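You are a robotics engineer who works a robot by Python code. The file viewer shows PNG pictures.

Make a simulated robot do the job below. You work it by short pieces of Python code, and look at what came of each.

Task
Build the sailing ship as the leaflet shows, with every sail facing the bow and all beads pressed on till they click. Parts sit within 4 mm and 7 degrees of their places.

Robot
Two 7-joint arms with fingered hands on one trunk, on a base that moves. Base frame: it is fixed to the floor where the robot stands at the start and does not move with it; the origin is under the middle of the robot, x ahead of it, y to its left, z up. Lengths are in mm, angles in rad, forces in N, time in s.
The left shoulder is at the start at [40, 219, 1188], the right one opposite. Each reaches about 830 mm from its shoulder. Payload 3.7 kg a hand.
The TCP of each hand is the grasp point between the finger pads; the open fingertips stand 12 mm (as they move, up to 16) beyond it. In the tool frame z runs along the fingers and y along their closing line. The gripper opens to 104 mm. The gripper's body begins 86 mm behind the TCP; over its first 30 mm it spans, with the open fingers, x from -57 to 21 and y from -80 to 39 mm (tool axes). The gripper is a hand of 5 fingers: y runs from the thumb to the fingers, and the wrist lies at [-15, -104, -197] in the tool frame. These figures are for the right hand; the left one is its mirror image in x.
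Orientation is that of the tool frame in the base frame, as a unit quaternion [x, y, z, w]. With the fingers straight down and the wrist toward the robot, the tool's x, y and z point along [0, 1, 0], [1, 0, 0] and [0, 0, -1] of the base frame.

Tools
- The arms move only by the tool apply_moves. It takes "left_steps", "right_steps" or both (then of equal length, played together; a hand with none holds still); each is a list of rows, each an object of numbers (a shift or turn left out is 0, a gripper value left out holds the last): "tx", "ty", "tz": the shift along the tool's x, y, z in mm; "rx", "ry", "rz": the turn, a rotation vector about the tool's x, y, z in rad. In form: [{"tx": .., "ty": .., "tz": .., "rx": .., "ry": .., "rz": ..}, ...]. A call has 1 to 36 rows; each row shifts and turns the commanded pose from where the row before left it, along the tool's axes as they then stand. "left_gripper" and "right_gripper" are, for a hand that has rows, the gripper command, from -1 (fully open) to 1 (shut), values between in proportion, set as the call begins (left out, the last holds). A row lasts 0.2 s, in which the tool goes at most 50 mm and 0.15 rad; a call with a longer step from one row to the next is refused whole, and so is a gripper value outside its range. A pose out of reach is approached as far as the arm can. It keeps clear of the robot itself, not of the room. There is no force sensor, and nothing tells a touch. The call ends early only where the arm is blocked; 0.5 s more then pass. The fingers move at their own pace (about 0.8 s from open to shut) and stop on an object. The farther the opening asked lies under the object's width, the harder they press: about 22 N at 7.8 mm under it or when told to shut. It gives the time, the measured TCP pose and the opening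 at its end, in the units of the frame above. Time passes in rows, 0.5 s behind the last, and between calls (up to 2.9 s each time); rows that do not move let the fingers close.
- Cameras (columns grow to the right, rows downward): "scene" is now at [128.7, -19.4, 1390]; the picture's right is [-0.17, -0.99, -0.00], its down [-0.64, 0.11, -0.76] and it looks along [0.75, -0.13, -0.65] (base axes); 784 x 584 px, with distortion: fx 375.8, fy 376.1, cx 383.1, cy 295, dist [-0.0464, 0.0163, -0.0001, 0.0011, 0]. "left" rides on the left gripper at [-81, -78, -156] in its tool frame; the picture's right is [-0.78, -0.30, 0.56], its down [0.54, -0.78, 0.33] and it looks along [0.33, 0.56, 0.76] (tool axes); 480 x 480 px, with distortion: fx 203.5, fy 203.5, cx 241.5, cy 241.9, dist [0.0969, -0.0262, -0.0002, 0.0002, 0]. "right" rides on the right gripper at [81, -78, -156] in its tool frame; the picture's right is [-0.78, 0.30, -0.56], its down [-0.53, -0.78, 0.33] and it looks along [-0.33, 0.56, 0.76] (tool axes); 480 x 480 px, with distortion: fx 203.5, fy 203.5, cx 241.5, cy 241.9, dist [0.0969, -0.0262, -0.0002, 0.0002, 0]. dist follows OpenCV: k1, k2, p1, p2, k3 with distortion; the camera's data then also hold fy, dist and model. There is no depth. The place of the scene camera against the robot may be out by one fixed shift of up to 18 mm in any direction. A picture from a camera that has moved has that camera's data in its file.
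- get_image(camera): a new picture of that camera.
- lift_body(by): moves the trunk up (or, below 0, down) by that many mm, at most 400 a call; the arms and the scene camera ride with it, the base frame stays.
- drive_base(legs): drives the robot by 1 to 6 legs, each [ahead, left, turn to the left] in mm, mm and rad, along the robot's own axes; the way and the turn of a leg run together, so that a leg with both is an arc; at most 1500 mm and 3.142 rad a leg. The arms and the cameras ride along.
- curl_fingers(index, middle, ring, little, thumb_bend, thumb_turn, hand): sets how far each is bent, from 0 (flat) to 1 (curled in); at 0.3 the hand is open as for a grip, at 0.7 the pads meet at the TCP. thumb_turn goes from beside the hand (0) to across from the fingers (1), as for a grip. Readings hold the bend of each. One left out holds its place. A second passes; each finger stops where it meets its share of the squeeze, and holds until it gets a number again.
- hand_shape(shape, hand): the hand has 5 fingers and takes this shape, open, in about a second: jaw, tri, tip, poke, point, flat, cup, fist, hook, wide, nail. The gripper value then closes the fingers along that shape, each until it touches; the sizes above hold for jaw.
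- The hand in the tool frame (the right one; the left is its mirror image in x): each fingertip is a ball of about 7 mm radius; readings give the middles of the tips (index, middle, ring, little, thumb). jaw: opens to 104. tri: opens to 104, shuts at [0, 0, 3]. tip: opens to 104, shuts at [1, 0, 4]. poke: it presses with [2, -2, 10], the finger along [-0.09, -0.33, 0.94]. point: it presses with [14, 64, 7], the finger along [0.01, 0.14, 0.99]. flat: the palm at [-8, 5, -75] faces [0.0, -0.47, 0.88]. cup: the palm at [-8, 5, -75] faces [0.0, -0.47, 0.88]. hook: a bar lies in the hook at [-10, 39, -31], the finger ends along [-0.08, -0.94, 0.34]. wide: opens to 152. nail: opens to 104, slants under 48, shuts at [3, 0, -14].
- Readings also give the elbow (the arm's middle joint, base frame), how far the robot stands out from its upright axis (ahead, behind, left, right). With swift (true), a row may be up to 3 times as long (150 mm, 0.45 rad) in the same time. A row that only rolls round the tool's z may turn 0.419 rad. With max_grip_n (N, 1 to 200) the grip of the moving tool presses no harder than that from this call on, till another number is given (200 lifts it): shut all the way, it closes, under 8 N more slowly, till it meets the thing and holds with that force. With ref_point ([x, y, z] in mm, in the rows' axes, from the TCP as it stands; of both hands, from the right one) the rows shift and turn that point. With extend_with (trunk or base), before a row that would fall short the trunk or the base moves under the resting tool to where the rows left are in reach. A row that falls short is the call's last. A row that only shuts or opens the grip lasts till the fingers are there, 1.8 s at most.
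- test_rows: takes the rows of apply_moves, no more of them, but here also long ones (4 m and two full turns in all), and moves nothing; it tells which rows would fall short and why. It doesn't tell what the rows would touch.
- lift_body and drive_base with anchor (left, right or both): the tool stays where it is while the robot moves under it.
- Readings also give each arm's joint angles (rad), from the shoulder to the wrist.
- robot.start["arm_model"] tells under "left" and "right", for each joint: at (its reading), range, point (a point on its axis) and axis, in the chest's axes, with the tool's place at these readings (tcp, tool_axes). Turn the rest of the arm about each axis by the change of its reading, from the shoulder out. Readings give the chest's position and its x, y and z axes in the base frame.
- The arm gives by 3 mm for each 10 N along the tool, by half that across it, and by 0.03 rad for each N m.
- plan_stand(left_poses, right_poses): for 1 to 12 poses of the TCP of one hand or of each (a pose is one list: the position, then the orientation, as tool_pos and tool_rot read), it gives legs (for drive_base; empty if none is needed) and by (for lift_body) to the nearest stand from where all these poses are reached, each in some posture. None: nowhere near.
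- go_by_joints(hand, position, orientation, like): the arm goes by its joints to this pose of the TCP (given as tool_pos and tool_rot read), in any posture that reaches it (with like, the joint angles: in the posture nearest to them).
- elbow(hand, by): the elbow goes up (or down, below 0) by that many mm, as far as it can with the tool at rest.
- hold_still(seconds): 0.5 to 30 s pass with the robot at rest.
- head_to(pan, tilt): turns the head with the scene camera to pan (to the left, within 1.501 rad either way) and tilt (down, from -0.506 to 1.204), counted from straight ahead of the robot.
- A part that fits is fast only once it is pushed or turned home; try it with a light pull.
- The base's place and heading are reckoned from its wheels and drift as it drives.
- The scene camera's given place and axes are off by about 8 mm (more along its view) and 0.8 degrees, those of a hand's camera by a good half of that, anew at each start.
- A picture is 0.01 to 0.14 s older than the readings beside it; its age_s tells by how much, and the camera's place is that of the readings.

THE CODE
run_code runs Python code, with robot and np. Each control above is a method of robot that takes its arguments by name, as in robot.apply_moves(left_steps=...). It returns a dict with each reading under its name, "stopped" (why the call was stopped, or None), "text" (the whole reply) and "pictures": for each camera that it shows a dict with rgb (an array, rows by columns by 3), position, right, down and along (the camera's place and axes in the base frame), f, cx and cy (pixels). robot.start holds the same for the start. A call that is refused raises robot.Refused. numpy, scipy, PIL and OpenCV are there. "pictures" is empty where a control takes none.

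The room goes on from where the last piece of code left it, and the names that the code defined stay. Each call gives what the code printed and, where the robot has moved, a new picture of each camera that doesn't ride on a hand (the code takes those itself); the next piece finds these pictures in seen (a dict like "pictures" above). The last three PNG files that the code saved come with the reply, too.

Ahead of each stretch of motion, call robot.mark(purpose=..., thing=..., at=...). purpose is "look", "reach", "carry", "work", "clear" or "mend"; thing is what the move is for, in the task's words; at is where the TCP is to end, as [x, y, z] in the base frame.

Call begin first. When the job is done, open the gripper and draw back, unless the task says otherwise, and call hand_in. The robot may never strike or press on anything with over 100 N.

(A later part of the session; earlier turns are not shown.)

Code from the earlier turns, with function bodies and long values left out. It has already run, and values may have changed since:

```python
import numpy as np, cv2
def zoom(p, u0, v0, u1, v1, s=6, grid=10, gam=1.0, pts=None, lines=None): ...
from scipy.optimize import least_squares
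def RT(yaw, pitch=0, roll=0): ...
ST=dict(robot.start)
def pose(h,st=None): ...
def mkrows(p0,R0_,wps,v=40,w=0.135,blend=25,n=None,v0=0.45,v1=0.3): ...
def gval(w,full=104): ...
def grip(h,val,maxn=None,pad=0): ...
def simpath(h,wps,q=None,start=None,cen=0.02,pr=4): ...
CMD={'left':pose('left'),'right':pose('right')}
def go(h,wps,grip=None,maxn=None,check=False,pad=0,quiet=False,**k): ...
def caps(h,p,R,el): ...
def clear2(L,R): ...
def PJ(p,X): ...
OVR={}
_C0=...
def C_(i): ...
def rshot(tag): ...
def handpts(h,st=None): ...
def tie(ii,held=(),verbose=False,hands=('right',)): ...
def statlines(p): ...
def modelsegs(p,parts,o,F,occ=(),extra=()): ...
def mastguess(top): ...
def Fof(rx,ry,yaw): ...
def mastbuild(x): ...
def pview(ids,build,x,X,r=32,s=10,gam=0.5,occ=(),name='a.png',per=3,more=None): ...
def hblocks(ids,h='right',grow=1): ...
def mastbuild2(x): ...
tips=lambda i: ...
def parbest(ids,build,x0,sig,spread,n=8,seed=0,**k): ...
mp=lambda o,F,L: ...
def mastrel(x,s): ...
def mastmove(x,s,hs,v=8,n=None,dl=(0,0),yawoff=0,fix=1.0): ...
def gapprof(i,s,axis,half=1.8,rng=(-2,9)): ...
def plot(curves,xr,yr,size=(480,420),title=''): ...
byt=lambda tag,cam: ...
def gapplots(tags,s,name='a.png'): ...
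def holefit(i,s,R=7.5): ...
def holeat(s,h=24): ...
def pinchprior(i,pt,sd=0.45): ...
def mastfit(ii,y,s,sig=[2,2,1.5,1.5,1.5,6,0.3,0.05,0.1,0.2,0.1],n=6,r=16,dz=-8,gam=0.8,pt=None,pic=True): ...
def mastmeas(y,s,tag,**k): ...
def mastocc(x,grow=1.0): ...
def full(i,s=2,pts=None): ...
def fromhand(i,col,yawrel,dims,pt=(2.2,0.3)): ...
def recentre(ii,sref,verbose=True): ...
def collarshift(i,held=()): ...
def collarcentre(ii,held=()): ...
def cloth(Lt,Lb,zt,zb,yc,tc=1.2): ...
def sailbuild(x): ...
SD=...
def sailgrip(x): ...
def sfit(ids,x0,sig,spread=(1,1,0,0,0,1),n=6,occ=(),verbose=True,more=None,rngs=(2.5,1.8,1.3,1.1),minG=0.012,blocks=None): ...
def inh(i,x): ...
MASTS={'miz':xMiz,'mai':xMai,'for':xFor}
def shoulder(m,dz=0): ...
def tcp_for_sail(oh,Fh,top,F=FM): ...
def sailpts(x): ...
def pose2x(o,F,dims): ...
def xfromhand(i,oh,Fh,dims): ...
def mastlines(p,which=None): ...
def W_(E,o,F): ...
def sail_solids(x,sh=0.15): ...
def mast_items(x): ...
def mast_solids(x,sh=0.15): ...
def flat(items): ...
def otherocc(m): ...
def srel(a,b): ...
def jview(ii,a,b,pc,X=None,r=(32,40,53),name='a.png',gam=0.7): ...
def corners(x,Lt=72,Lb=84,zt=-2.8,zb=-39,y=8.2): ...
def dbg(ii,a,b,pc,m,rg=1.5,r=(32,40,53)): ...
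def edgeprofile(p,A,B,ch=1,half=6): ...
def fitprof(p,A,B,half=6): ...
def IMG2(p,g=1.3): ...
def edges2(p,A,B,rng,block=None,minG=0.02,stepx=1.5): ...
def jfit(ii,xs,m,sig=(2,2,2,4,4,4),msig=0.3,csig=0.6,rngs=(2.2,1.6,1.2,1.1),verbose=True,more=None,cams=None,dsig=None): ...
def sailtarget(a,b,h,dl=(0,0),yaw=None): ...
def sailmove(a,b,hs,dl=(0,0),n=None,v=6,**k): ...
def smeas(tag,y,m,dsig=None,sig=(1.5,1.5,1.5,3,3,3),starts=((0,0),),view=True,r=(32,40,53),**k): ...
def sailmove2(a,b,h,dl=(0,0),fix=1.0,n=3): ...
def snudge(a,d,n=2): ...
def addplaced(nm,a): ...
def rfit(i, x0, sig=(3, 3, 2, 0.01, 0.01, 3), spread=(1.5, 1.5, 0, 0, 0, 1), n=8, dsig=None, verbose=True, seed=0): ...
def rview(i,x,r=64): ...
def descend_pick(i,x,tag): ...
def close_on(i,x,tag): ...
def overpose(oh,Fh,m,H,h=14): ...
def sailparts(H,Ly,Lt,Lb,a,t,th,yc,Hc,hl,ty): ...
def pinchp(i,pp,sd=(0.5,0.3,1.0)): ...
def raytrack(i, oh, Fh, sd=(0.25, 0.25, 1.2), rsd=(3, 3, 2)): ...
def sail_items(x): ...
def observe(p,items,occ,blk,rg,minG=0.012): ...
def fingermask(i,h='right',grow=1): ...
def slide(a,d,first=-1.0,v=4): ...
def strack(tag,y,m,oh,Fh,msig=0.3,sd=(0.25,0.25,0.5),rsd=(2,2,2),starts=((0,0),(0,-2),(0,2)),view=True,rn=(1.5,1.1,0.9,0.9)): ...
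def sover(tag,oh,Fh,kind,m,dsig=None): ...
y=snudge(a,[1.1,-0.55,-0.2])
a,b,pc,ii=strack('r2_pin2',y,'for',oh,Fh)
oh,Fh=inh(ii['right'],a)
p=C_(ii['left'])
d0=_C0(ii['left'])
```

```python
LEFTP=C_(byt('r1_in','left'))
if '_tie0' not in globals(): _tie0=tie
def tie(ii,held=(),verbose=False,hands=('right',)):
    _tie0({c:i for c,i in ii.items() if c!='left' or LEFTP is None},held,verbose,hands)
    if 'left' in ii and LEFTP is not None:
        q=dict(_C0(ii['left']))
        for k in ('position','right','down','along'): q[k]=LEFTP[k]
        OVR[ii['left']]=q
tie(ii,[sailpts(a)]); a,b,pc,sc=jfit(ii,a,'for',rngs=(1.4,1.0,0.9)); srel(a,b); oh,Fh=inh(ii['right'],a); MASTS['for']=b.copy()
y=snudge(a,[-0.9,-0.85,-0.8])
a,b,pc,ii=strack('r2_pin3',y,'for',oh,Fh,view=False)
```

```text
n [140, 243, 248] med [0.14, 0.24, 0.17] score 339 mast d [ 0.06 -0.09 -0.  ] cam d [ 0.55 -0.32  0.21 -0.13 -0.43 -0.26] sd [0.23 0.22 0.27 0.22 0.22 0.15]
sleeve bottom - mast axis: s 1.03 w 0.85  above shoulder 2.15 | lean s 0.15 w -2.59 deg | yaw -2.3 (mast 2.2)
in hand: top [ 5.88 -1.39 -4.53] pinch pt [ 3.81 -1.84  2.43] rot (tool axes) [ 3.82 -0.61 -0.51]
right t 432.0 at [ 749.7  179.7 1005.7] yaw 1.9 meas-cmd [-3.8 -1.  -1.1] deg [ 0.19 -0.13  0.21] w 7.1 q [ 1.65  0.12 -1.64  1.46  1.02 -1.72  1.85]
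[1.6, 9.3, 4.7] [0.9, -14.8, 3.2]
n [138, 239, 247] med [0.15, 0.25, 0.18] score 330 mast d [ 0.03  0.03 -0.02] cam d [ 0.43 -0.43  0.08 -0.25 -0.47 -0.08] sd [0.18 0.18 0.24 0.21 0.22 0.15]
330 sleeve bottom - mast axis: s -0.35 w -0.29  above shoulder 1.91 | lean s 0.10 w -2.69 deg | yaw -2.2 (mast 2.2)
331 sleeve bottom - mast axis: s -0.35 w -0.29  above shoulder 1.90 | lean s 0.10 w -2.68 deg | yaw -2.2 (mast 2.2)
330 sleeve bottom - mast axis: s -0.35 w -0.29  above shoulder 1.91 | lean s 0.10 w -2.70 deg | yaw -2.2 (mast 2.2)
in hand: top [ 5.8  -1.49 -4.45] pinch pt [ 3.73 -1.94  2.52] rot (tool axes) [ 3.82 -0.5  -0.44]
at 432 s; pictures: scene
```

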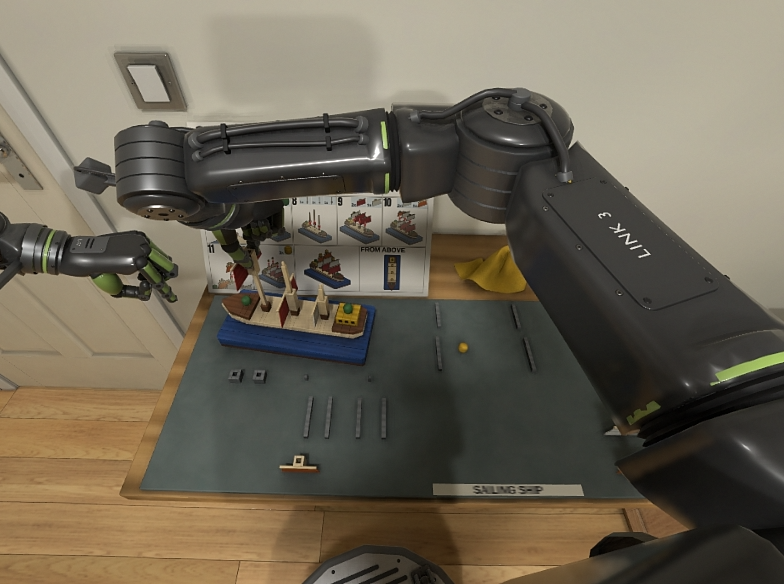

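```python
def mastyaw(tags,m,sails=()):
    x0=MASTS[m].copy(); out=[]
    for t in tags:
        for c in ('right','scene'):
            i=byt(t,c); p=C_(i); blk=hblocks([i],grow=0)[0]; occ=otherocc(m)+mast_solids(x0)+sum([sail_solids(s_,-1) for s_ in sails],[]); z=np.array([0,0,0,5.2-x0[5]])
            def un(z): x=x0.copy(); x[:3]+=z[:3]; x[5]+=z[3]; return x
            for rg in (1.3,1.0,1.0):
                o=observe(p,mast_items(un(z)),occ,blk,rg); K,T,U,N,Wt=o
                def f(z):
                    A,B=flat(mast_items(un(z))); r=((PJ(p,A[K]+T[:,None]*(B[K]-A[K]))-U)*N).sum(1); return np.r_[Wt*np.sign(r)*np.sqrt(np.log1p((r/.35)**2))*0.7,z[:3]/0.8,(z[3]+x0[5]-5.2)/6]
                R=least_squares(f,z,max_nfev=10); z=R.x
            print(t,c,'yaw %.1f +- %.1f'%(un(z)[5]-5.23,np.sqrt(np.linalg.inv(R.jac.T@R.jac)[3,3])),len(K))
mastyaw(['tall_free','r1_free','r1_in','w1_free'],'for'); mastyaw(['r2_pin3'],'for',[a])
```

```text
tall_free right yaw 0.3 +- 2.6 78
tall_free scene yaw -1.4 +- 3.9 65
r1_free right yaw 0.7 +- 2.6 75
r1_free scene yaw -1.5 +- 3.9 69
r1_in right yaw -0.4 +- 3.6 42
r1_in scene yaw -0.9 +- 4.0 69
w1_free right yaw 5.5 +- 2.4 67
w1_free scene yaw -1.6 +- 3.9 68
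r2_pin3 right yaw -1.0 +- 3.4 49
r2_pin3 scene yaw -1.4 +- 3.9 64
at 432 s; pictures: none, as the robot has not moved
```

```python
MASTS['for'][5]=4.8
y=slide(a,[0.4,0.35,-5.8],first=-0.4,v=2)
a,b,pc,ii=strack('r2_in',y,'for',oh,Fh,msig=0.8,sd=(1,1,1.5),rsd=(4,4,4))
```

```text
right t 433.1 at [ 747.9  179.5 1001.5] yaw 1.9 meas-cmd [-5.3 -1.6  0.5] deg [ 0.19 -0.13  0.21] w 7.1 q [ 1.64  0.11 -1.64  1.46  1.01 -1.71  1.86]
[1.6, 9.3, 4.7] [0.9, -14.8, 3.2]
n [134, 225, 253] med [0.12, 0.2, 0.16] score 346 mast d [-0.03 -0.2  -0.  ] cam d [ 0.4  -0.26  0.22 -0.31 -0.4  -0.11] sd [0.24 0.24 0.27 0.22 0.21 0.15]
346 sleeve bottom - mast axis: s 0.03 w 0.38  above shoulder -4.05 | lean s 0.03 w -2.89 deg | yaw -2.4 (mast -0.4)
346 sleeve bottom - mast axis: s 0.02 w 0.37  above shoulder -4.05 | lean s 0.03 w -2.88 deg | yaw -2.4 (mast -0.4)
346 sleeve bottom - mast axis: s 0.02 w 0.38  above shoulder -4.05 | lean s 0.02 w -2.90 deg | yaw -2.4 (mast -0.4)
in hand: top [ 5.87 -1.5  -4.7 ] pinch pt [ 3.79 -1.95  2.26] rot (tool axes) [ 3.88 -0.6  -0.48]
at 433 s; pictures: scene, a.png
```

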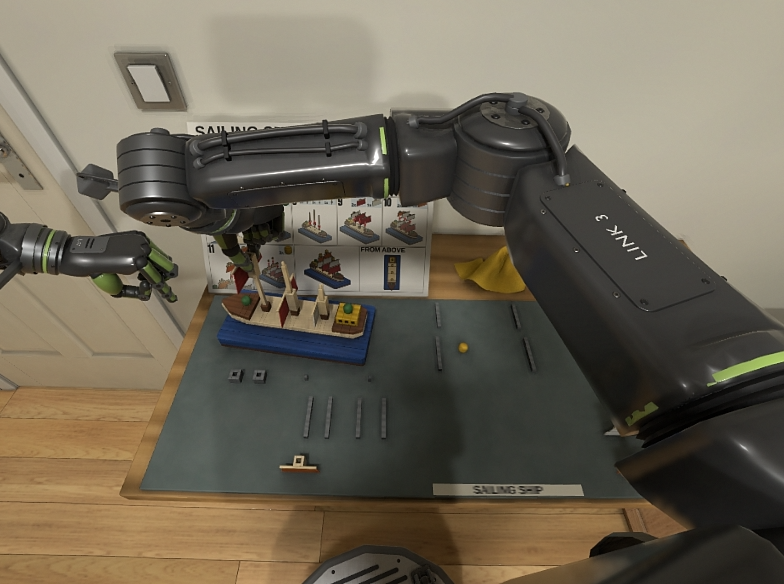

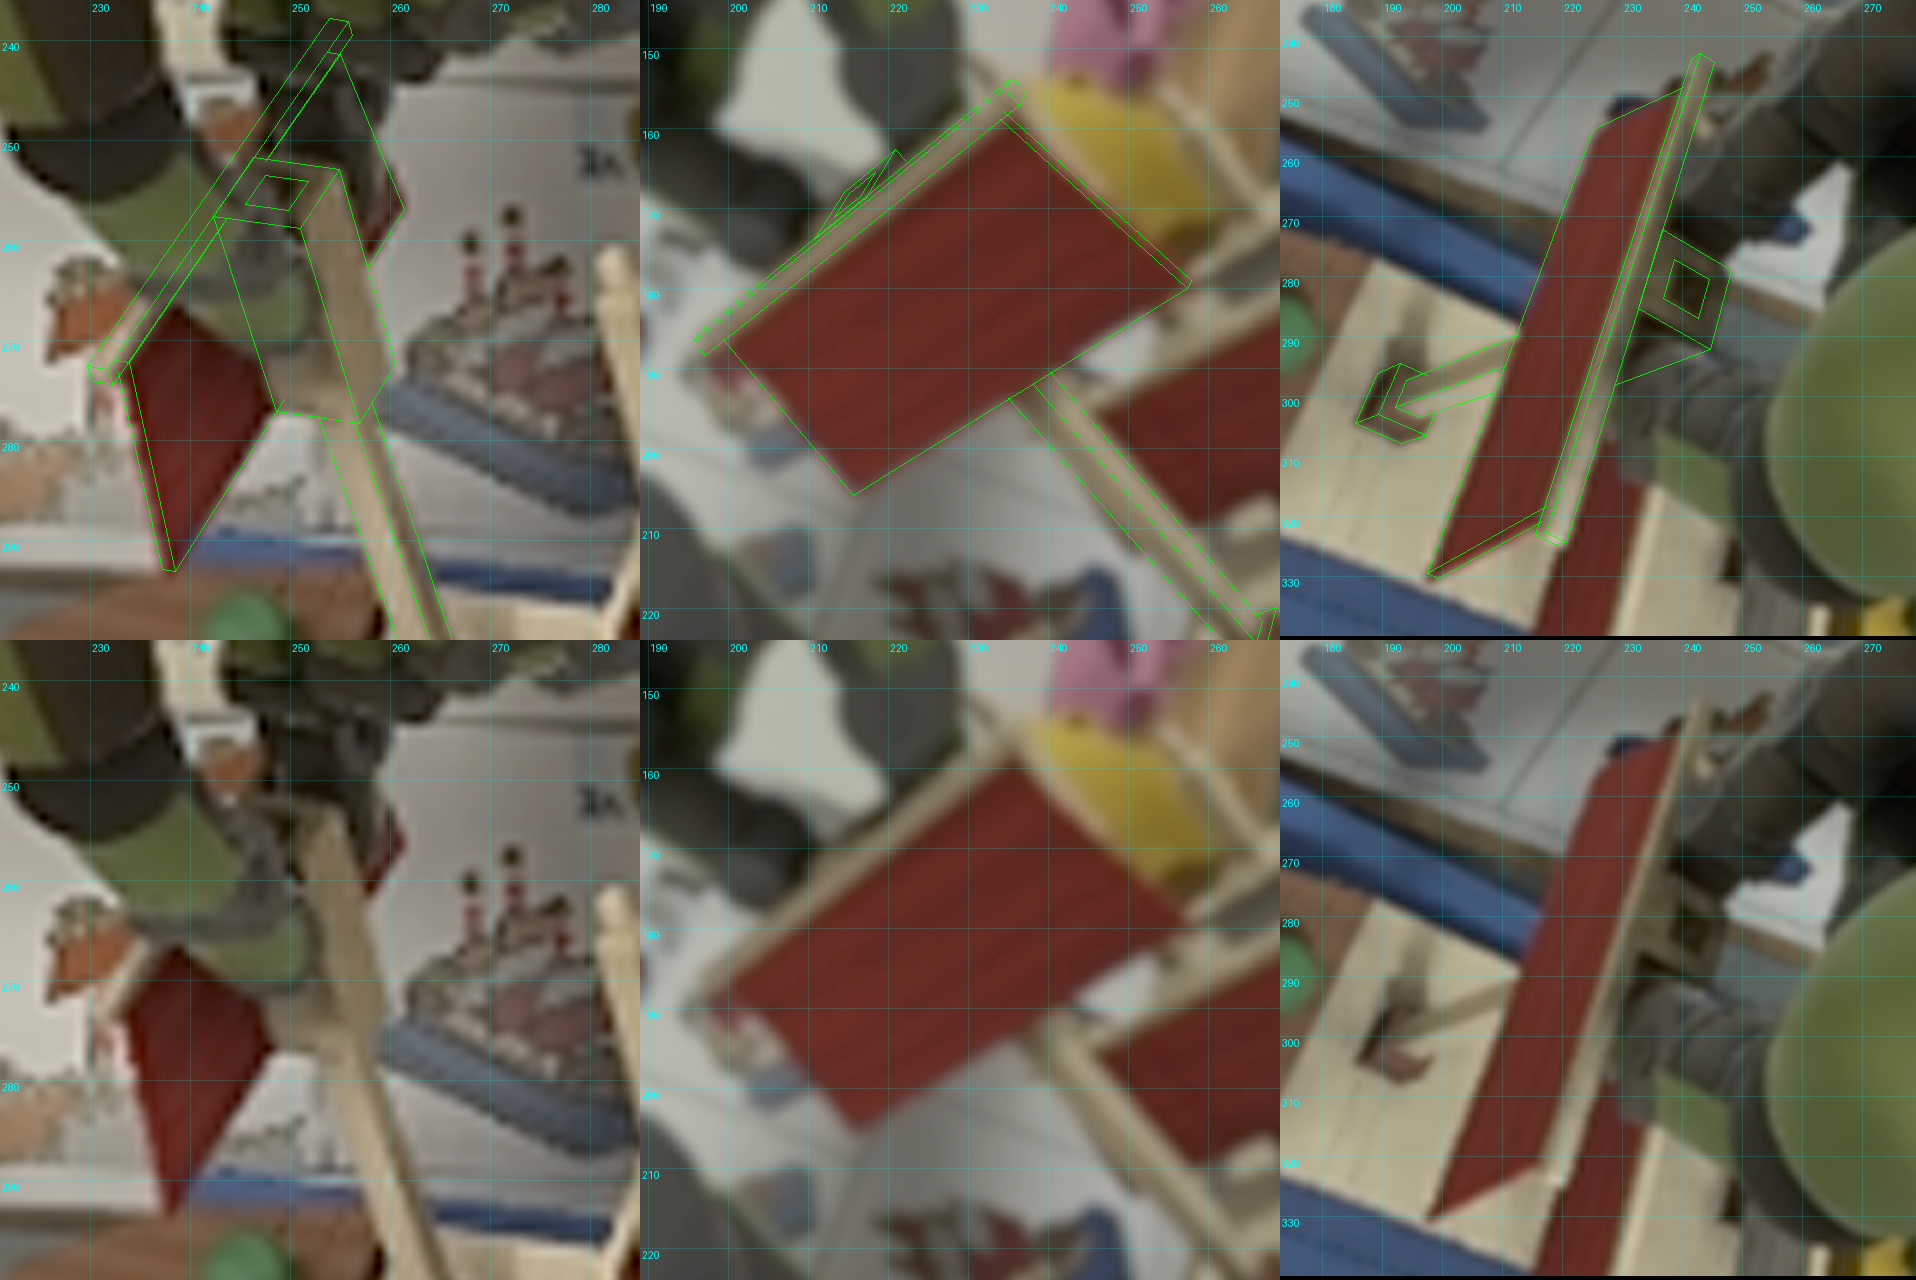

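```python
b0=MASTS['for'].copy(); b0[5]=5.2
y=sailmove(a,b0,[-10,-27],v=10)
robot.mark(purpose='clear',thing='red sail',at=[750,179,1030])
grip('right',gval(28))
y=pose2x(*sailtarget(a,b0,-(b0[6]-13.6)),SD['red'])
a,b,pc,ii=smeas('r2_free',y,'for',msig=1.0,starts=((0,0),(0,-2),(2,0)),sig=(1,1,2,2,2,6))
```

```text
right t 434.4 at [747.7 179.3 979. ] yaw 4.2 meas-cmd [-4.4 -1.6  0.8] deg [ 0.14 -0.23  0.07] w 7.2 q [ 1.64  0.12 -1.72  1.5   0.97 -1.66  1.9 ]
[1.6, 9.3, 4.7] [0.9, -14.8, 3.2]
right [747.8 179.4 979.3] yaw 4.1 z-axis [ 0.063  0.015 -0.998] w 27.6 q [ 1.64  0.12 -1.72  1.5   0.97 -1.66  1.9 ] elbow [720.7, -126.6, 1208.4]
t 435.7 stopped None chest [294.4, -118.7, 1187.9]
[[-1.0, 22.0, 4.8], [-8.4, -3.0, -49.0], [-24.3, -7.4, -56.2], [-36.5, -6.6, -64.0], [-0.1, -21.8, 3.1]]
[264, 264, 264]
n [143, 161, 235] med [0.29, 0.2, 0.2] score 265 mast d [-0.06 -0.25  0.04] cam d [ 0.42  0.06  0.18 -0.43 -0.14 -0.1 ] sd [0.34 0.3  0.39 0.26 0.29 0.18]
sleeve bottom - mast axis: s -0.26 w -0.28  above shoulder -69.96 | lean s 0.50 w -0.62 deg | yaw 0.1 (mast -0.4)
in hand: top [ 5.22 -3.26 39.79] pinch pt [ 3.08 -3.77 46.73] rot (tool axes) [ 4.3  -1.13 -0.57]
at 436 s; pictures: scene, a.png
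```

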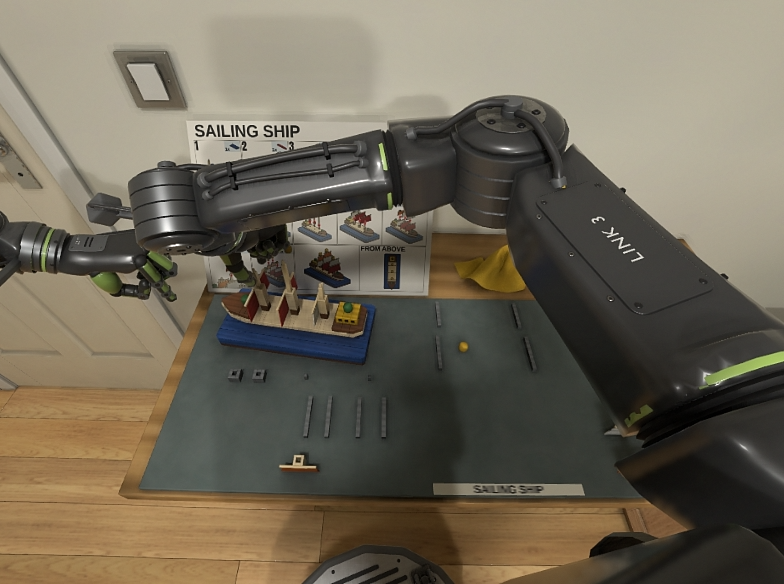

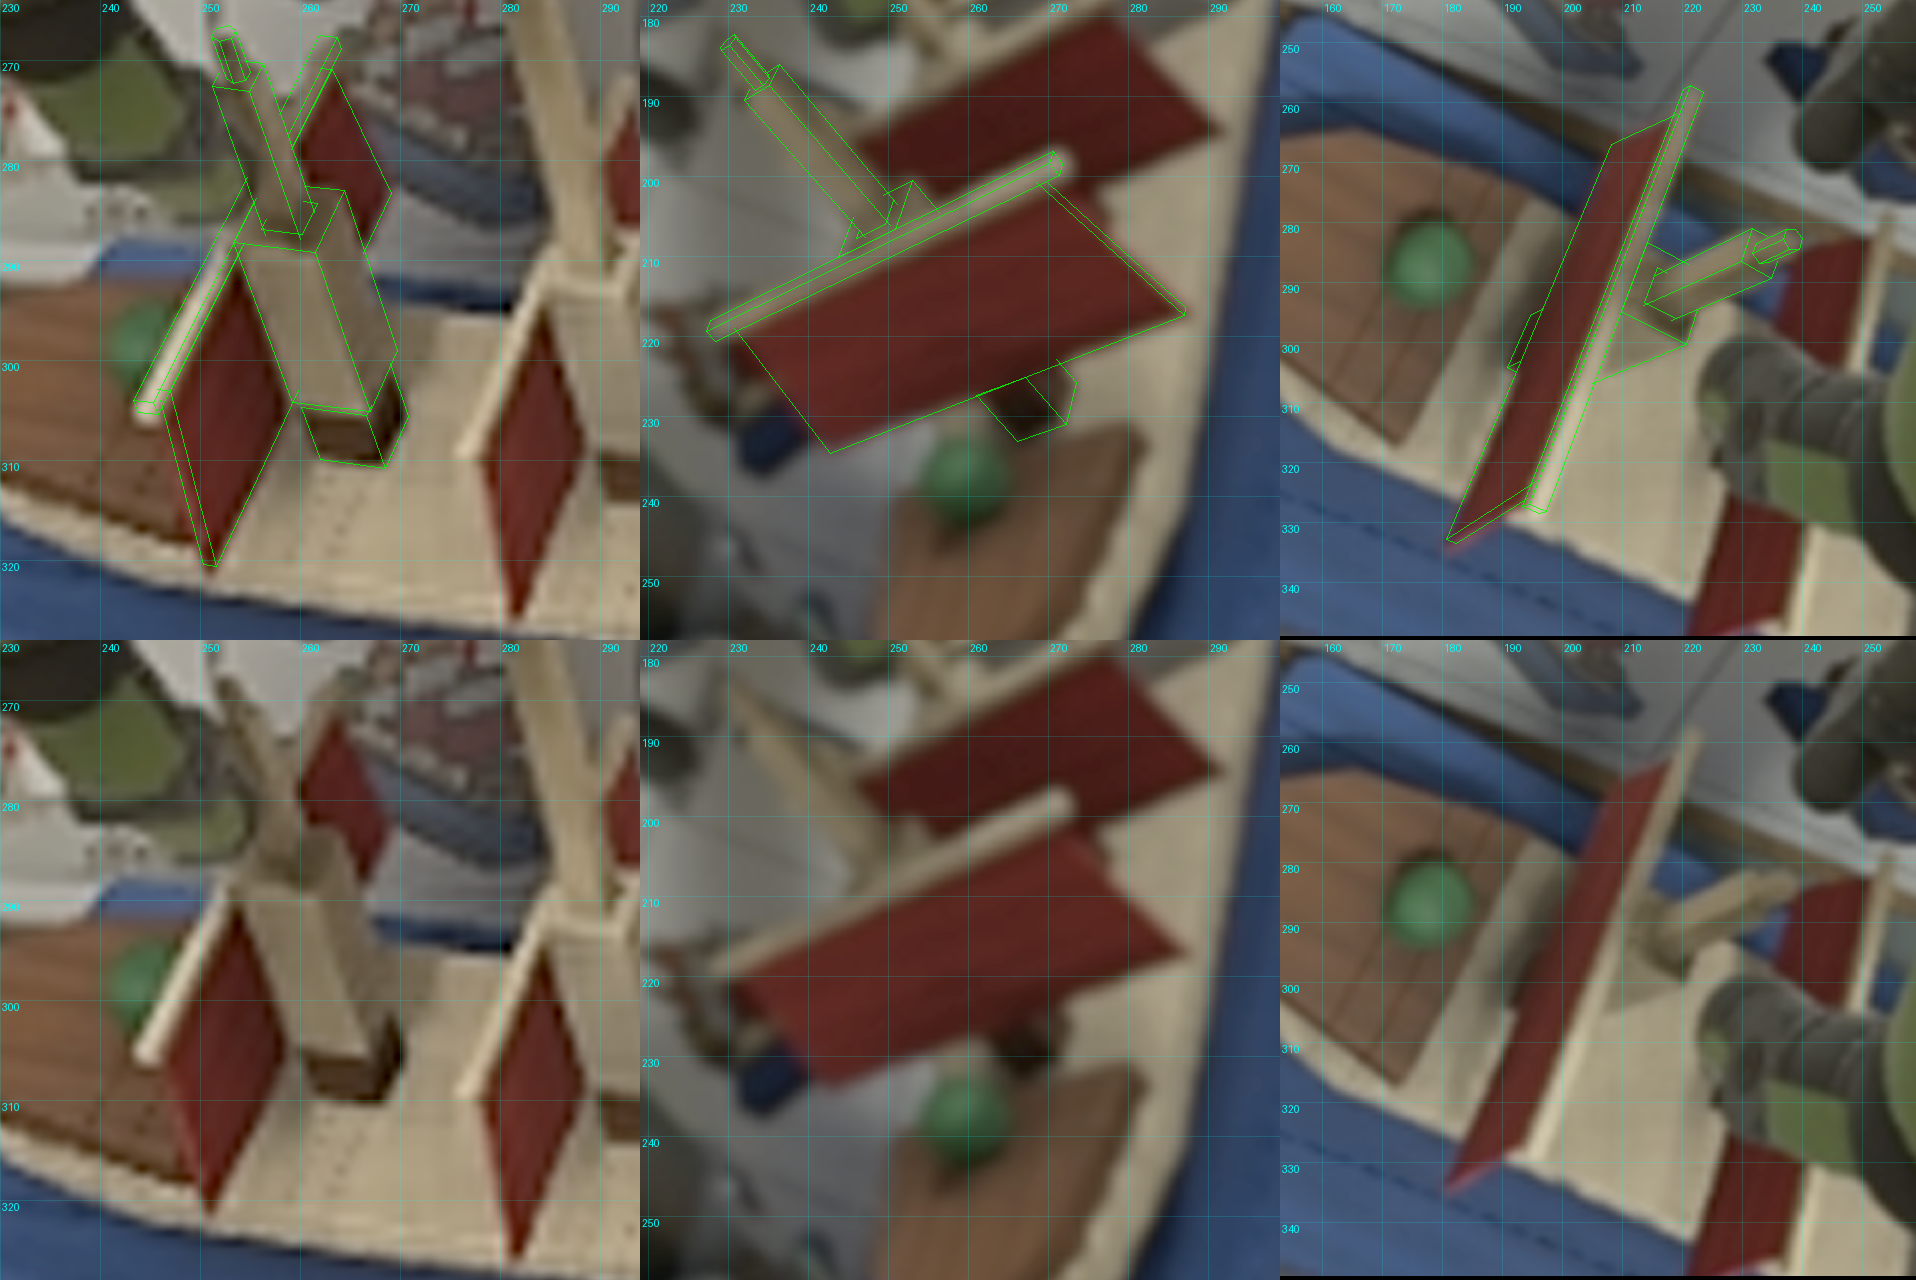

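```python
addplaced('red_for',a)
xo1=np.r_[537.0,48.3,860.0,0,0,102.5,SD['orange']]
pg,Rg=sailgrip(xo1); pg=pg+[1.5,0,1.0]; print(pg)
c,Q=CMD['right']
wps=[(c+[0,0,38],Q),(np.array([660,130,1010.]),RT(40)),(pg+[12,10,75],RT(96)),(pg+[0,0,28],Rg)]
q=simpath('right',wps+[(pg,Rg)],pr=3)
rows=mkrows(c,Q,wps+[(pg,Rg)]); print(len(rows),robot.test_rows(right_steps=rows)['text'][:600])
Lc=caps('left',*pose('left'),np.array(ST['left_elbow']))
for p_,R_ in wps: print(clear2(Lc,caps('right',p_,R_,np.array([725,-200,1230.]))))
```

```text
[542.18874441  50.14205446 857.4       ]
[748. 179. 979.] 4 [ 1.64  0.12 -1.72  1.5   0.98 -1.65  1.9 ] err 0.0 elbow [ 719. -123. 1209.]
[ 746.  177. 1012.] 6 [ 1.71  0.14 -1.7   1.52  1.04 -1.65  1.85] err 0.0 elbow [ 720. -130. 1231.]
[ 726.  167. 1014.] 14 [ 1.74  0.2  -1.71  1.66  1.05 -1.6   1.8 ] err 0.0 elbow [ 728. -147. 1239.]
[ 704.  154. 1013.] 23 [ 1.76  0.25 -1.72  1.79  1.05 -1.54  1.75] err 0.0 elbow [ 734. -164. 1244.]
[ 682.  142. 1011.] 31 [ 1.77  0.31 -1.72  1.9   1.06 -1.48  1.68] err 0.0 elbow [ 740. -180. 1246.]
[ 661.  130. 1008.] 40 [ 1.77  0.35 -1.72  2.    1.05 -1.41  1.61] err 0.0 elbow [ 744. -195. 1246.]
[644. 119. 998.] 49 [ 1.76  0.4  -1.74  2.08  1.02 -1.33  1.53] err 0.0 elbow [ 749. -208. 1241.]
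[627. 109. 986.] 57 [ 1.74  0.44 -1.76  2.15  0.98 -1.25  1.44] err 0.0 elbow [ 753. -221. 1234.]
[611.  98. 974.] 66 [ 1.71  0.48 -1.78  2.21  0.95 -1.16  1.34] err 0.0 elbow [ 756. -233. 1226.]
[595.  87. 962.] 74 [ 1.69  0.52 -1.8   2.26  0.93 -1.08  1.22] err 0.0 elbow [ 758. -244. 1219.]
[579.  76. 950.] 83 [ 1.67  0.55 -1.83  2.29  0.91 -0.99  1.1 ] err 0.0 elbow [ 760. -253. 1211.]
[563.  66. 938.] 92 [ 1.65  0.57 -1.86  2.31  0.91 -0.9   0.97] err 0.0 elbow [ 761. -259. 1205.]
[549.  56. 911.] 99 [ 1.59  0.57 -1.92  2.31  0.86 -0.82  0.86] err 0.0 elbow [ 761. -262. 1188.]
[542.  50. 867.] 102 [ 1.48  0.57 -1.97  2.26  0.74 -0.77  0.81] err 0.0 elbow [ 760. -262. 1155.]
[542.  50. 857.] 102 [ 1.45  0.57 -1.98  2.25  0.71 -0.76  0.81] err 0.0 elbow [ 759. -262. 1147.]
17 every row is in reach
right fingertips at the last pose, as now bent (base frame): [[534.0, 70.0, 851.0], [548.0, 48.0, 905.0], [564.0, 47.0, 912.0], [576.0, 50.0, 920.0], [543.0, 27.0, 853.0]]
(71, 3, 3)
(108, 3, 3)
(198, 3, 3)
(208, 3, 3)
at 436 s; pictures: scene
```

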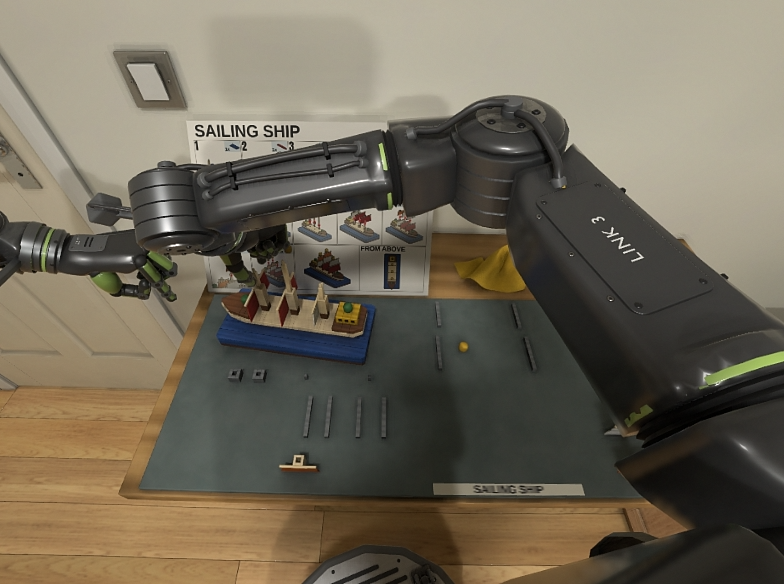

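```python
robot.mark(purpose='reach',thing='orange sail',at=pg.tolist())
go('right',wps,check=True,pad=1)
i=rshot('o1_hover')
x=rfit(i,xo1,sig=(5,5,1.5,.01,.01,3),spread=(2.5,2.5,0,0,0,1),n=14,dsig=[.4,1,1,1,0,0,0,0,.5,0,0]); inh(i,x); rview(i,x)
```

```text
right t 440.3 at [538.1  50.1 882.2] yaw 102.5 meas-cmd [-4.1 -0.  -3.2] deg [ 0.13 -0.1   0.02] w 27.6 q [ 1.45  0.57 -1.89  2.3   0.78 -0.84  0.78]
[70, 70, 70, 70, 70, 58, 57, 41, 33, 33, 33, 33, 29, 26] [536.45, 49.43, 858.93, 0.0, -0.0, 102.8] [22.7, 47.28, 38.72, 50.78, 13.25, 3.05, 2.75, 7.5, 22.51, 6.6, 8.15]
in hand: top [ 2.39 -0.31 24.35] pinch pt [ 0.41 -0.29 31.35] rot (tool axes) [-0.    0.18 -0.38]
at 440 s; pictures: scene, a.png
```

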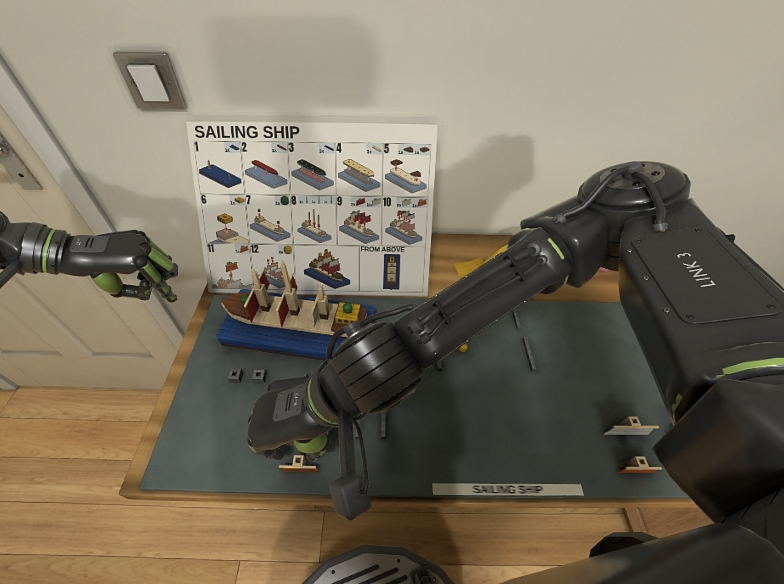

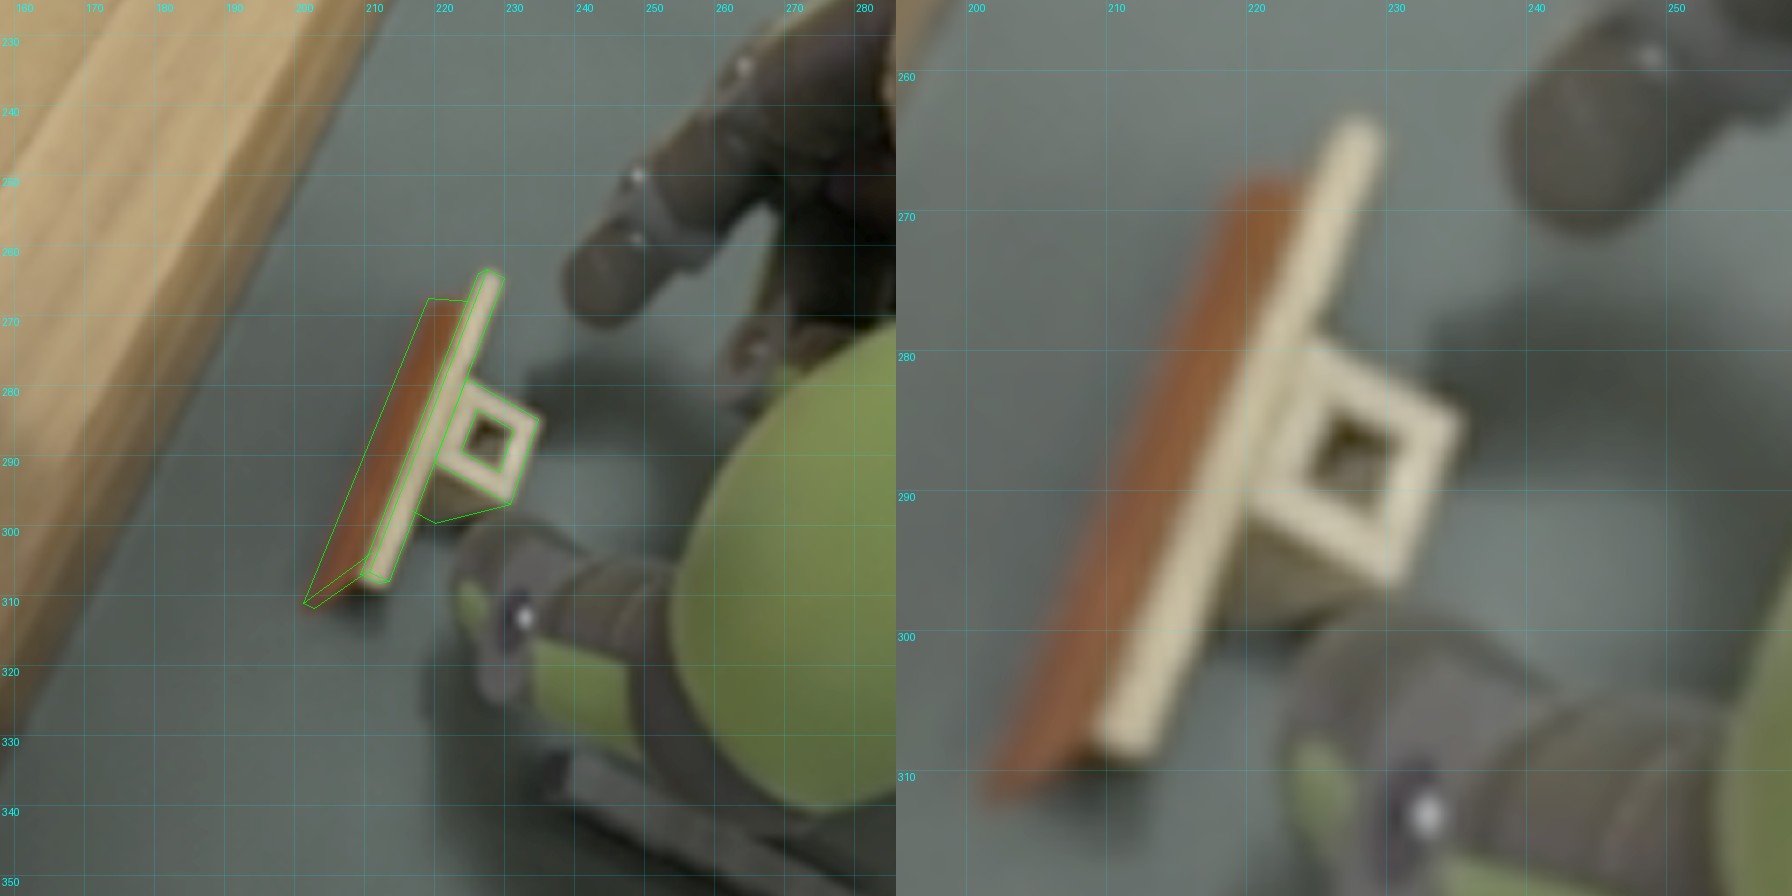

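```python
SD['orange']=[22.7,47.2,38.7,50.8,13.25,3.05,2.75,7.45,22.6,6.6,8.15]; x[6:]=SD['orange']; TPs=np.array([1.7,-0.9,3.9])
i,x,e=descend_pick(i,x,'o1_down'); print('err',e)
if abs(e[0])<1.3 and abs(e[1])<2 and abs(e[2])<2.5: i,x,oh,Fh=close_on(i,x,'o1_grip')
else: rview(i,x)
```

```text
in hand: top [ 2.39 -0.31 24.35] pinch pt [ 0.41 -0.29 31.35] rot (tool axes) [-0.    0.18 -0.38]
right t 441.0 at [539.6  49.8 855.8] yaw 102.5 meas-cmd [-3.7 -1.2 -2.1] deg [ 0.01 -0.11  0.02] w 27.6 q [ 1.4   0.57 -1.94  2.25  0.7  -0.8   0.78]
[84, 84, 84, 84, 44, 37] [536.68, 50.25, 857.94, -0.11, -0.0, 102.64] 
in hand: top [ 4.19  0.76 -2.81] pinch pt [2.21 0.76 4.19] rot (tool axes) [ 0.04  0.1  -0.18]
err [0.50593729 1.65774378 0.2937746 ]
right [539.   49.2 856. ] yaw 102.5 z-axis [ 0.002  0.002 -1.   ] w 12.2 q [ 1.4   0.57 -1.93  2.26  0.7  -0.8   0.78] elbow [758.0, -266.9, 1135.6]
t 442.9 stopped None chest [295.0, -120.0, 1189.6]
[[1.1, 11.6, 4.8], [-8.1, -3.4, -53.6], [-24.9, -6.6, -61.7], [-35.7, -6.8, -66.4], [0.0, -12.7, 1.9]]
[76, 76, 76, 76, 42, 42] [537.78, 49.93, 858.12, 0.23, -1.59, 102.68] 
in hand: top [ 4.57  0.35 -1.94] pinch pt [2.4  0.35 5.01] rot (tool axes) [ 0.08 -1.38 -0.23]
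at 443 s; pictures: scene, a.png
```

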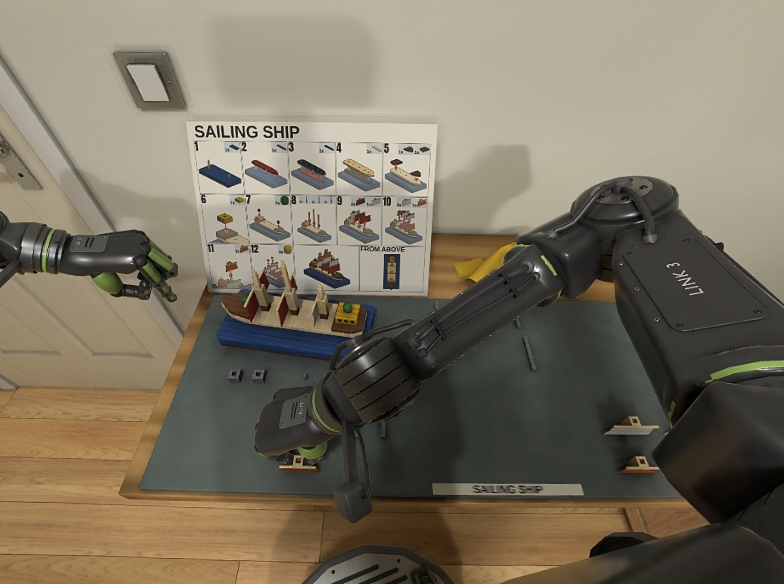

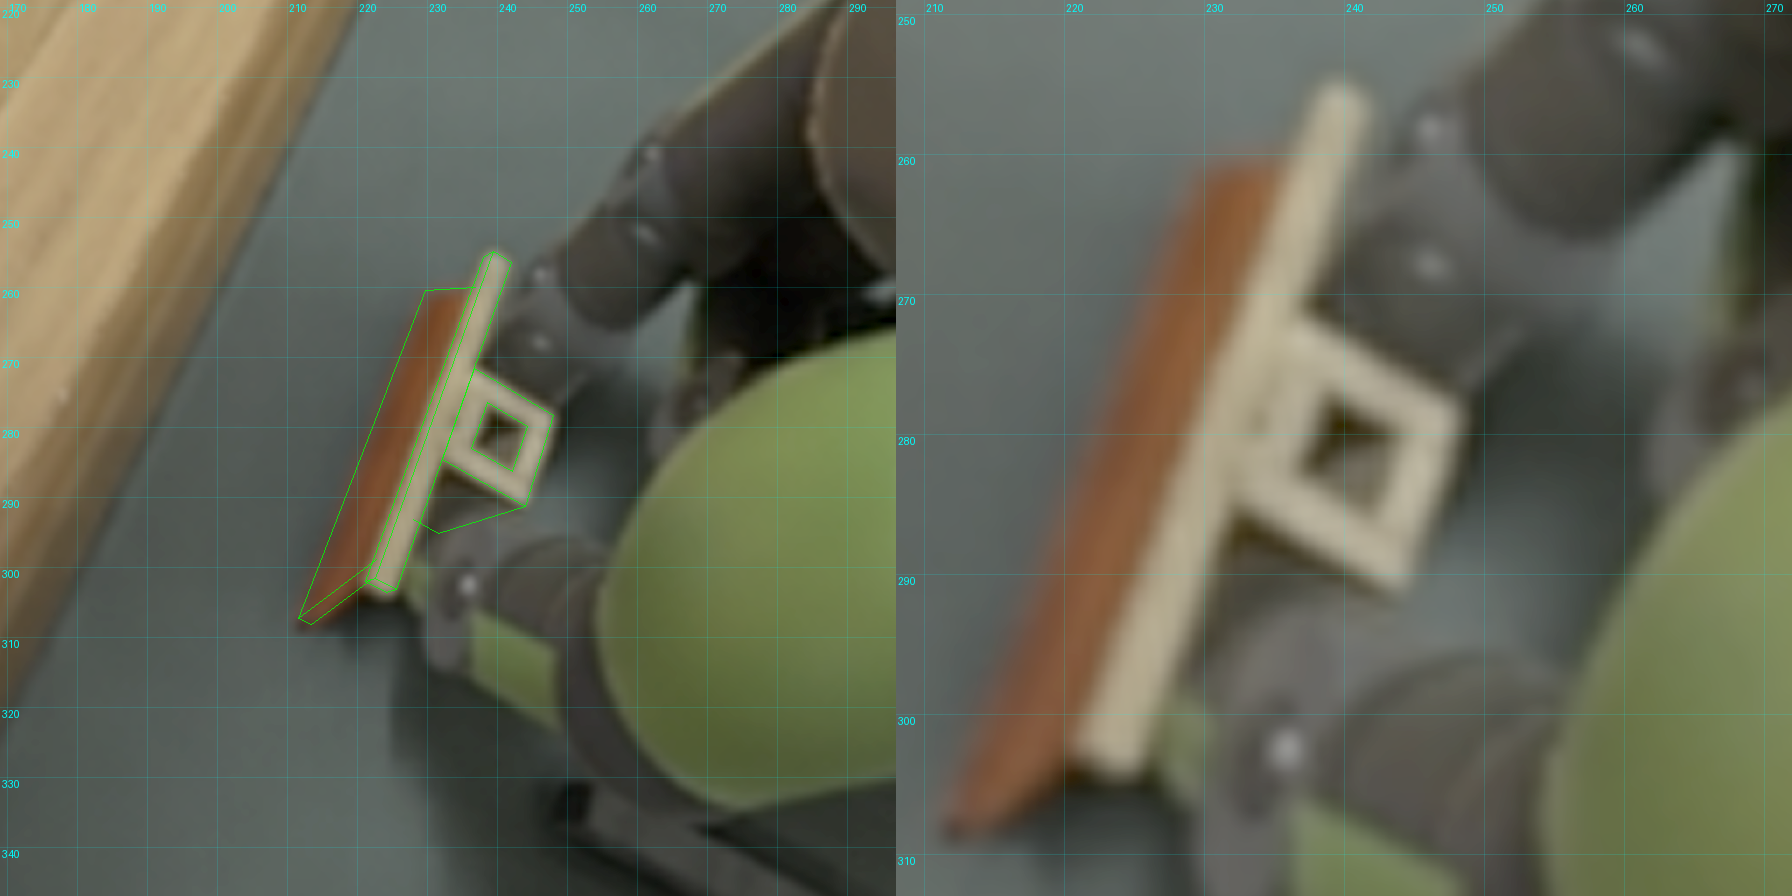

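```python
c,Q=CMD['right']
go('right',[(c+Q@[0,1.9,0.8],Q)],n=2,v0=1,v1=1,blend=1,pad=2); print(ST['right_fingertips'])
i=rshot('o1_grip2'); x=rfit(i,x,sig=(3,3,1.0,2,2,3),n=6); oh,Fh=inh(i,x); rview(i,x)
```

```text
right t 443.9 at [539.2  52.3 855.3] yaw 102.4 meas-cmd [-3.7 -0.6 -1.8] deg [ 0.01 -0.11 -0.1 ] w 12.2 q [ 1.4   0.56 -1.93  2.25  0.7  -0.81  0.78]
[[1.2, 10.3, 2.4], [-7.7, -2.5, -56.1], [-25.2, -5.0, -62.9], [-35.4, -6.1, -68.6], [0.0, -13.5, 3.0]]
[79, 79, 52, 38, 38, 37] [535.02, 50.8, 858.32, 0.33, -0.37, 103.44] 
in hand: top [ 4.63 -0.83 -2.64] pinch pt [ 2.59 -0.78  4.34] rot (tool axes) [-0.12 -0.36 -0.89]
at 444 s; pictures: scene, a.png
```

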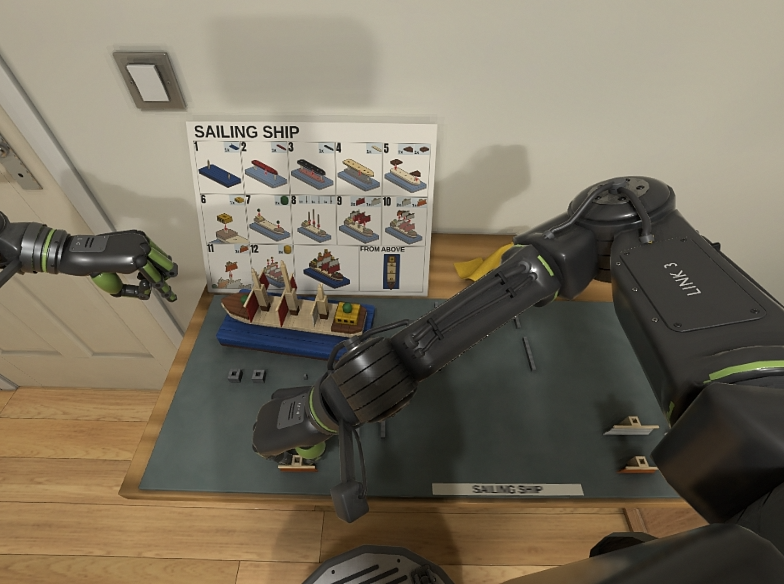

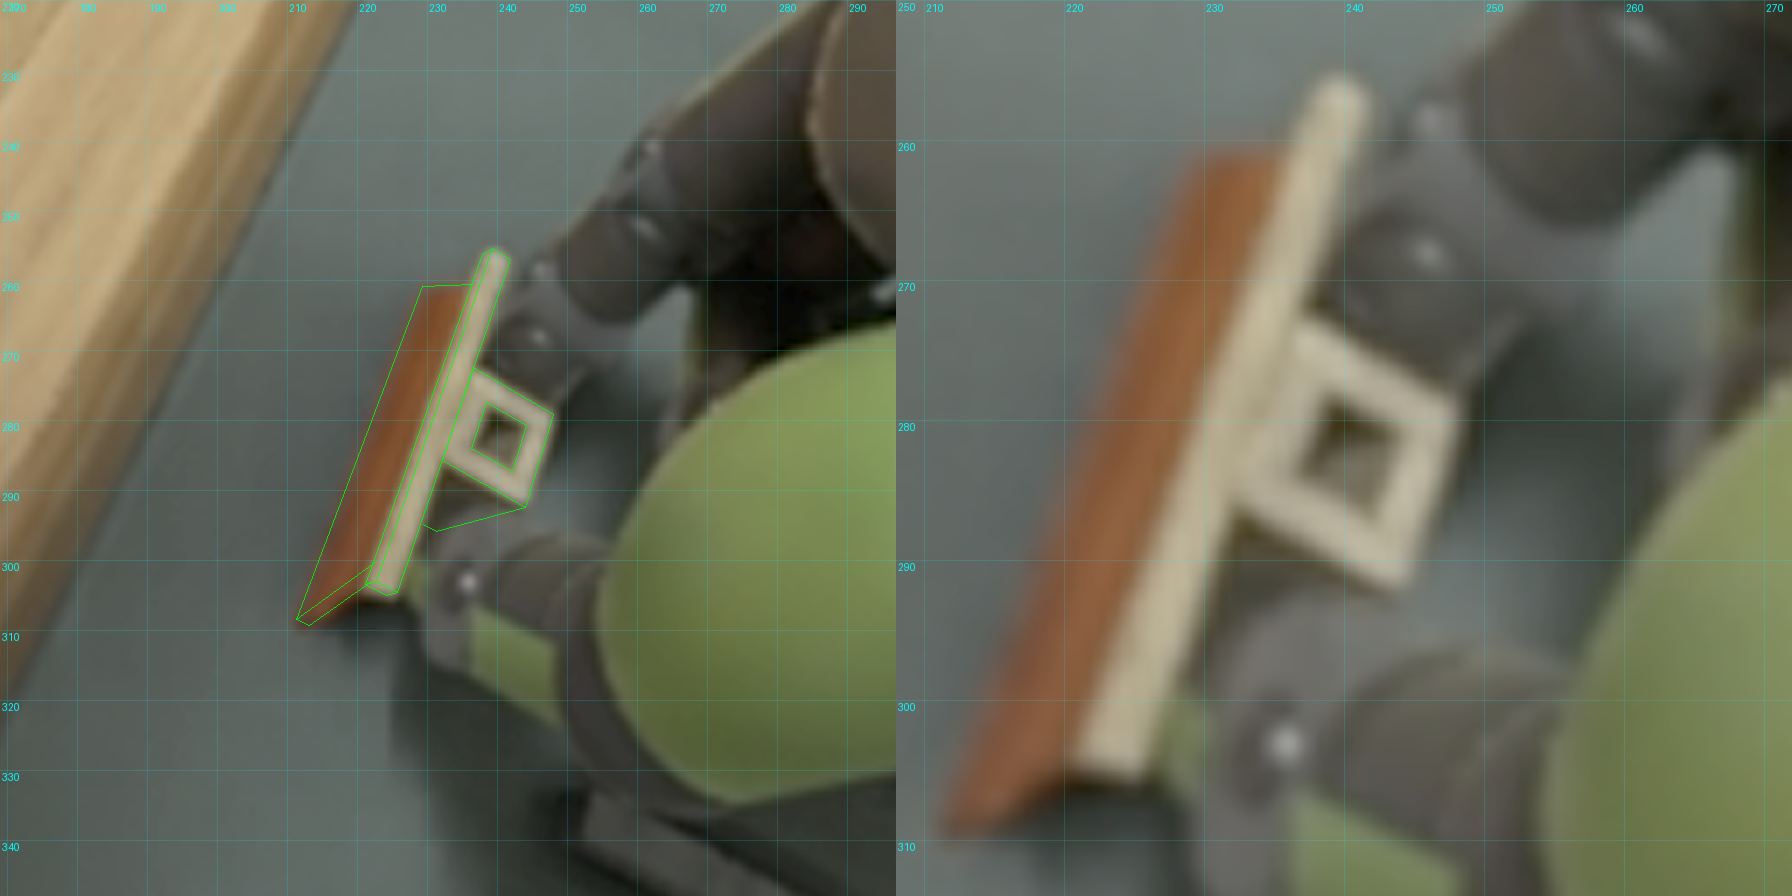

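```python
robot.mark(purpose='carry',thing='orange sail',at=[757,79,950])
c,Q=CMD['right']; go('right',[(c+[0,0,25],Q)],v=15)
i=rshot('o1_lift'); x=rfit(i,xfromhand(i,oh,Fh,SD['orange']),sig=(3,3,1.0,3,3,3),n=6); o2,F2=inh(i,x); rview(i,x); print(ST['right_fingertips'])
if np.linalg.norm(o2-oh)<2.5:
    oh,Fh=o2,F2; OFFC=np.array([-1.3,-2.9,-2.0]); MASTS['miz'][5]=4.5
    pt,Rt=overpose(oh,Fh,'miz',22.7,h=15); print(pt); c,Q=CMD['right']
    wps=[(c+[8,2,40],Q),(np.array([640,62,985.]),RT(50)),(np.array([715,72,1006.]),RT(10)),(pt+[0,0,8],Rt),(pt,Rt)]
    go('right',wps,check=True,pad=1); print(ST['right_fingertips'])
    a,b,pc,ii=sover('o1_over',oh,Fh,'orange','miz',dsig=[.4,.7,.7,.7,0,0,0,0,.4,0,0])
```

```text
right t 445.2 at [538.2  53.  880.9] yaw 102.5 meas-cmd [-4.7  0.1 -1.2] deg [ 0.13 -0.1   0.02] w 12.2 q [ 1.46  0.57 -1.9   2.29  0.78 -0.83  0.78]
[89, 89, 89, 89, 50, 45] [535.41, 50.47, 885.66, 0.14, -0.86, 103.24] 
in hand: top [ 5.05 -0.74 -2.95] pinch pt [ 2.96 -0.73  4.02] rot (tool axes) [ 0.11 -0.72 -0.8 ]
[[1.2, 10.3, 2.4], [-7.7, -2.5, -56.1], [-25.2, -5.0, -62.9], [-35.4, -6.1, -68.6], [0.0, -13.5, 3.0]]
[758.40281923  80.60682601 991.23055004]
right t 448.8 at [755.2  79.7 990.4] yaw 4.5 meas-cmd [-3.2 -0.9 -0.8] deg [-0.15 -0.17  0.45] w 10.3 q [ 1.63  0.44 -1.65  1.88  0.99 -1.73  1.91]
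[[0.9, 10.0, 3.7], [-7.7, -2.5, -56.1], [-25.2, -5.0, -62.9], [-35.4, -6.1, -68.6], [0.4, -11.7, 3.5]]
163 sleeve bottom - mast axis: s 1.04 w 0.00  above shoulder 15.95 | lean s 0.86 w 1.23 deg | yaw -1.4 (mast -0.7)
164 sleeve bottom - mast axis: s 1.05 w -0.01  above shoulder 15.95 | lean s 0.87 w 1.29 deg | yaw -1.3 (mast -0.7)
164 sleeve bottom - mast axis: s 1.07 w 0.02  above shoulder 15.94 | lean s 0.83 w 1.16 deg | yaw -1.4 (mast -0.7)
164 sleeve bottom - mast axis: s 1.05 w 0.01  above shoulder 15.96 | lean s 0.87 w 1.34 deg | yaw -1.3 (mast -0.7)
164 sleeve bottom - mast axis: s 1.07 w 0.04  above shoulder 15.94 | lean s 0.83 w 1.10 deg | yaw -1.4 (mast -0.7)
164 sleeve bottom - mast axis: s 1.07 w -0.00  above shoulder 15.94 | lean s 0.81 w 1.23 deg | yaw -1.3 (mast -0.7)
164 sleeve bottom - mast axis: s 1.05 w 0.01  above shoulder 15.95 | lean s 0.89 w 1.22 deg | yaw -1.4 (mast -0.7)
best
sleeve bottom - mast axis: s 1.07 w -0.00  above shoulder 15.94 | lean s 0.81 w 1.23 deg | yaw -1.3 (mast -0.7)
in hand: top [ 5.15 -1.07 -3.31] pinch pt [ 3.04 -1.03  3.65] rot (tool axes) [-0.69 -0.9   1.05]
mast d [-0.01  0.15  0.    0.05] [22.74 47.11 38.53 50.69 13.25  3.05  2.75  7.45 22.42  6.6   8.15]
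at 449 s; pictures: scene, a.png
```

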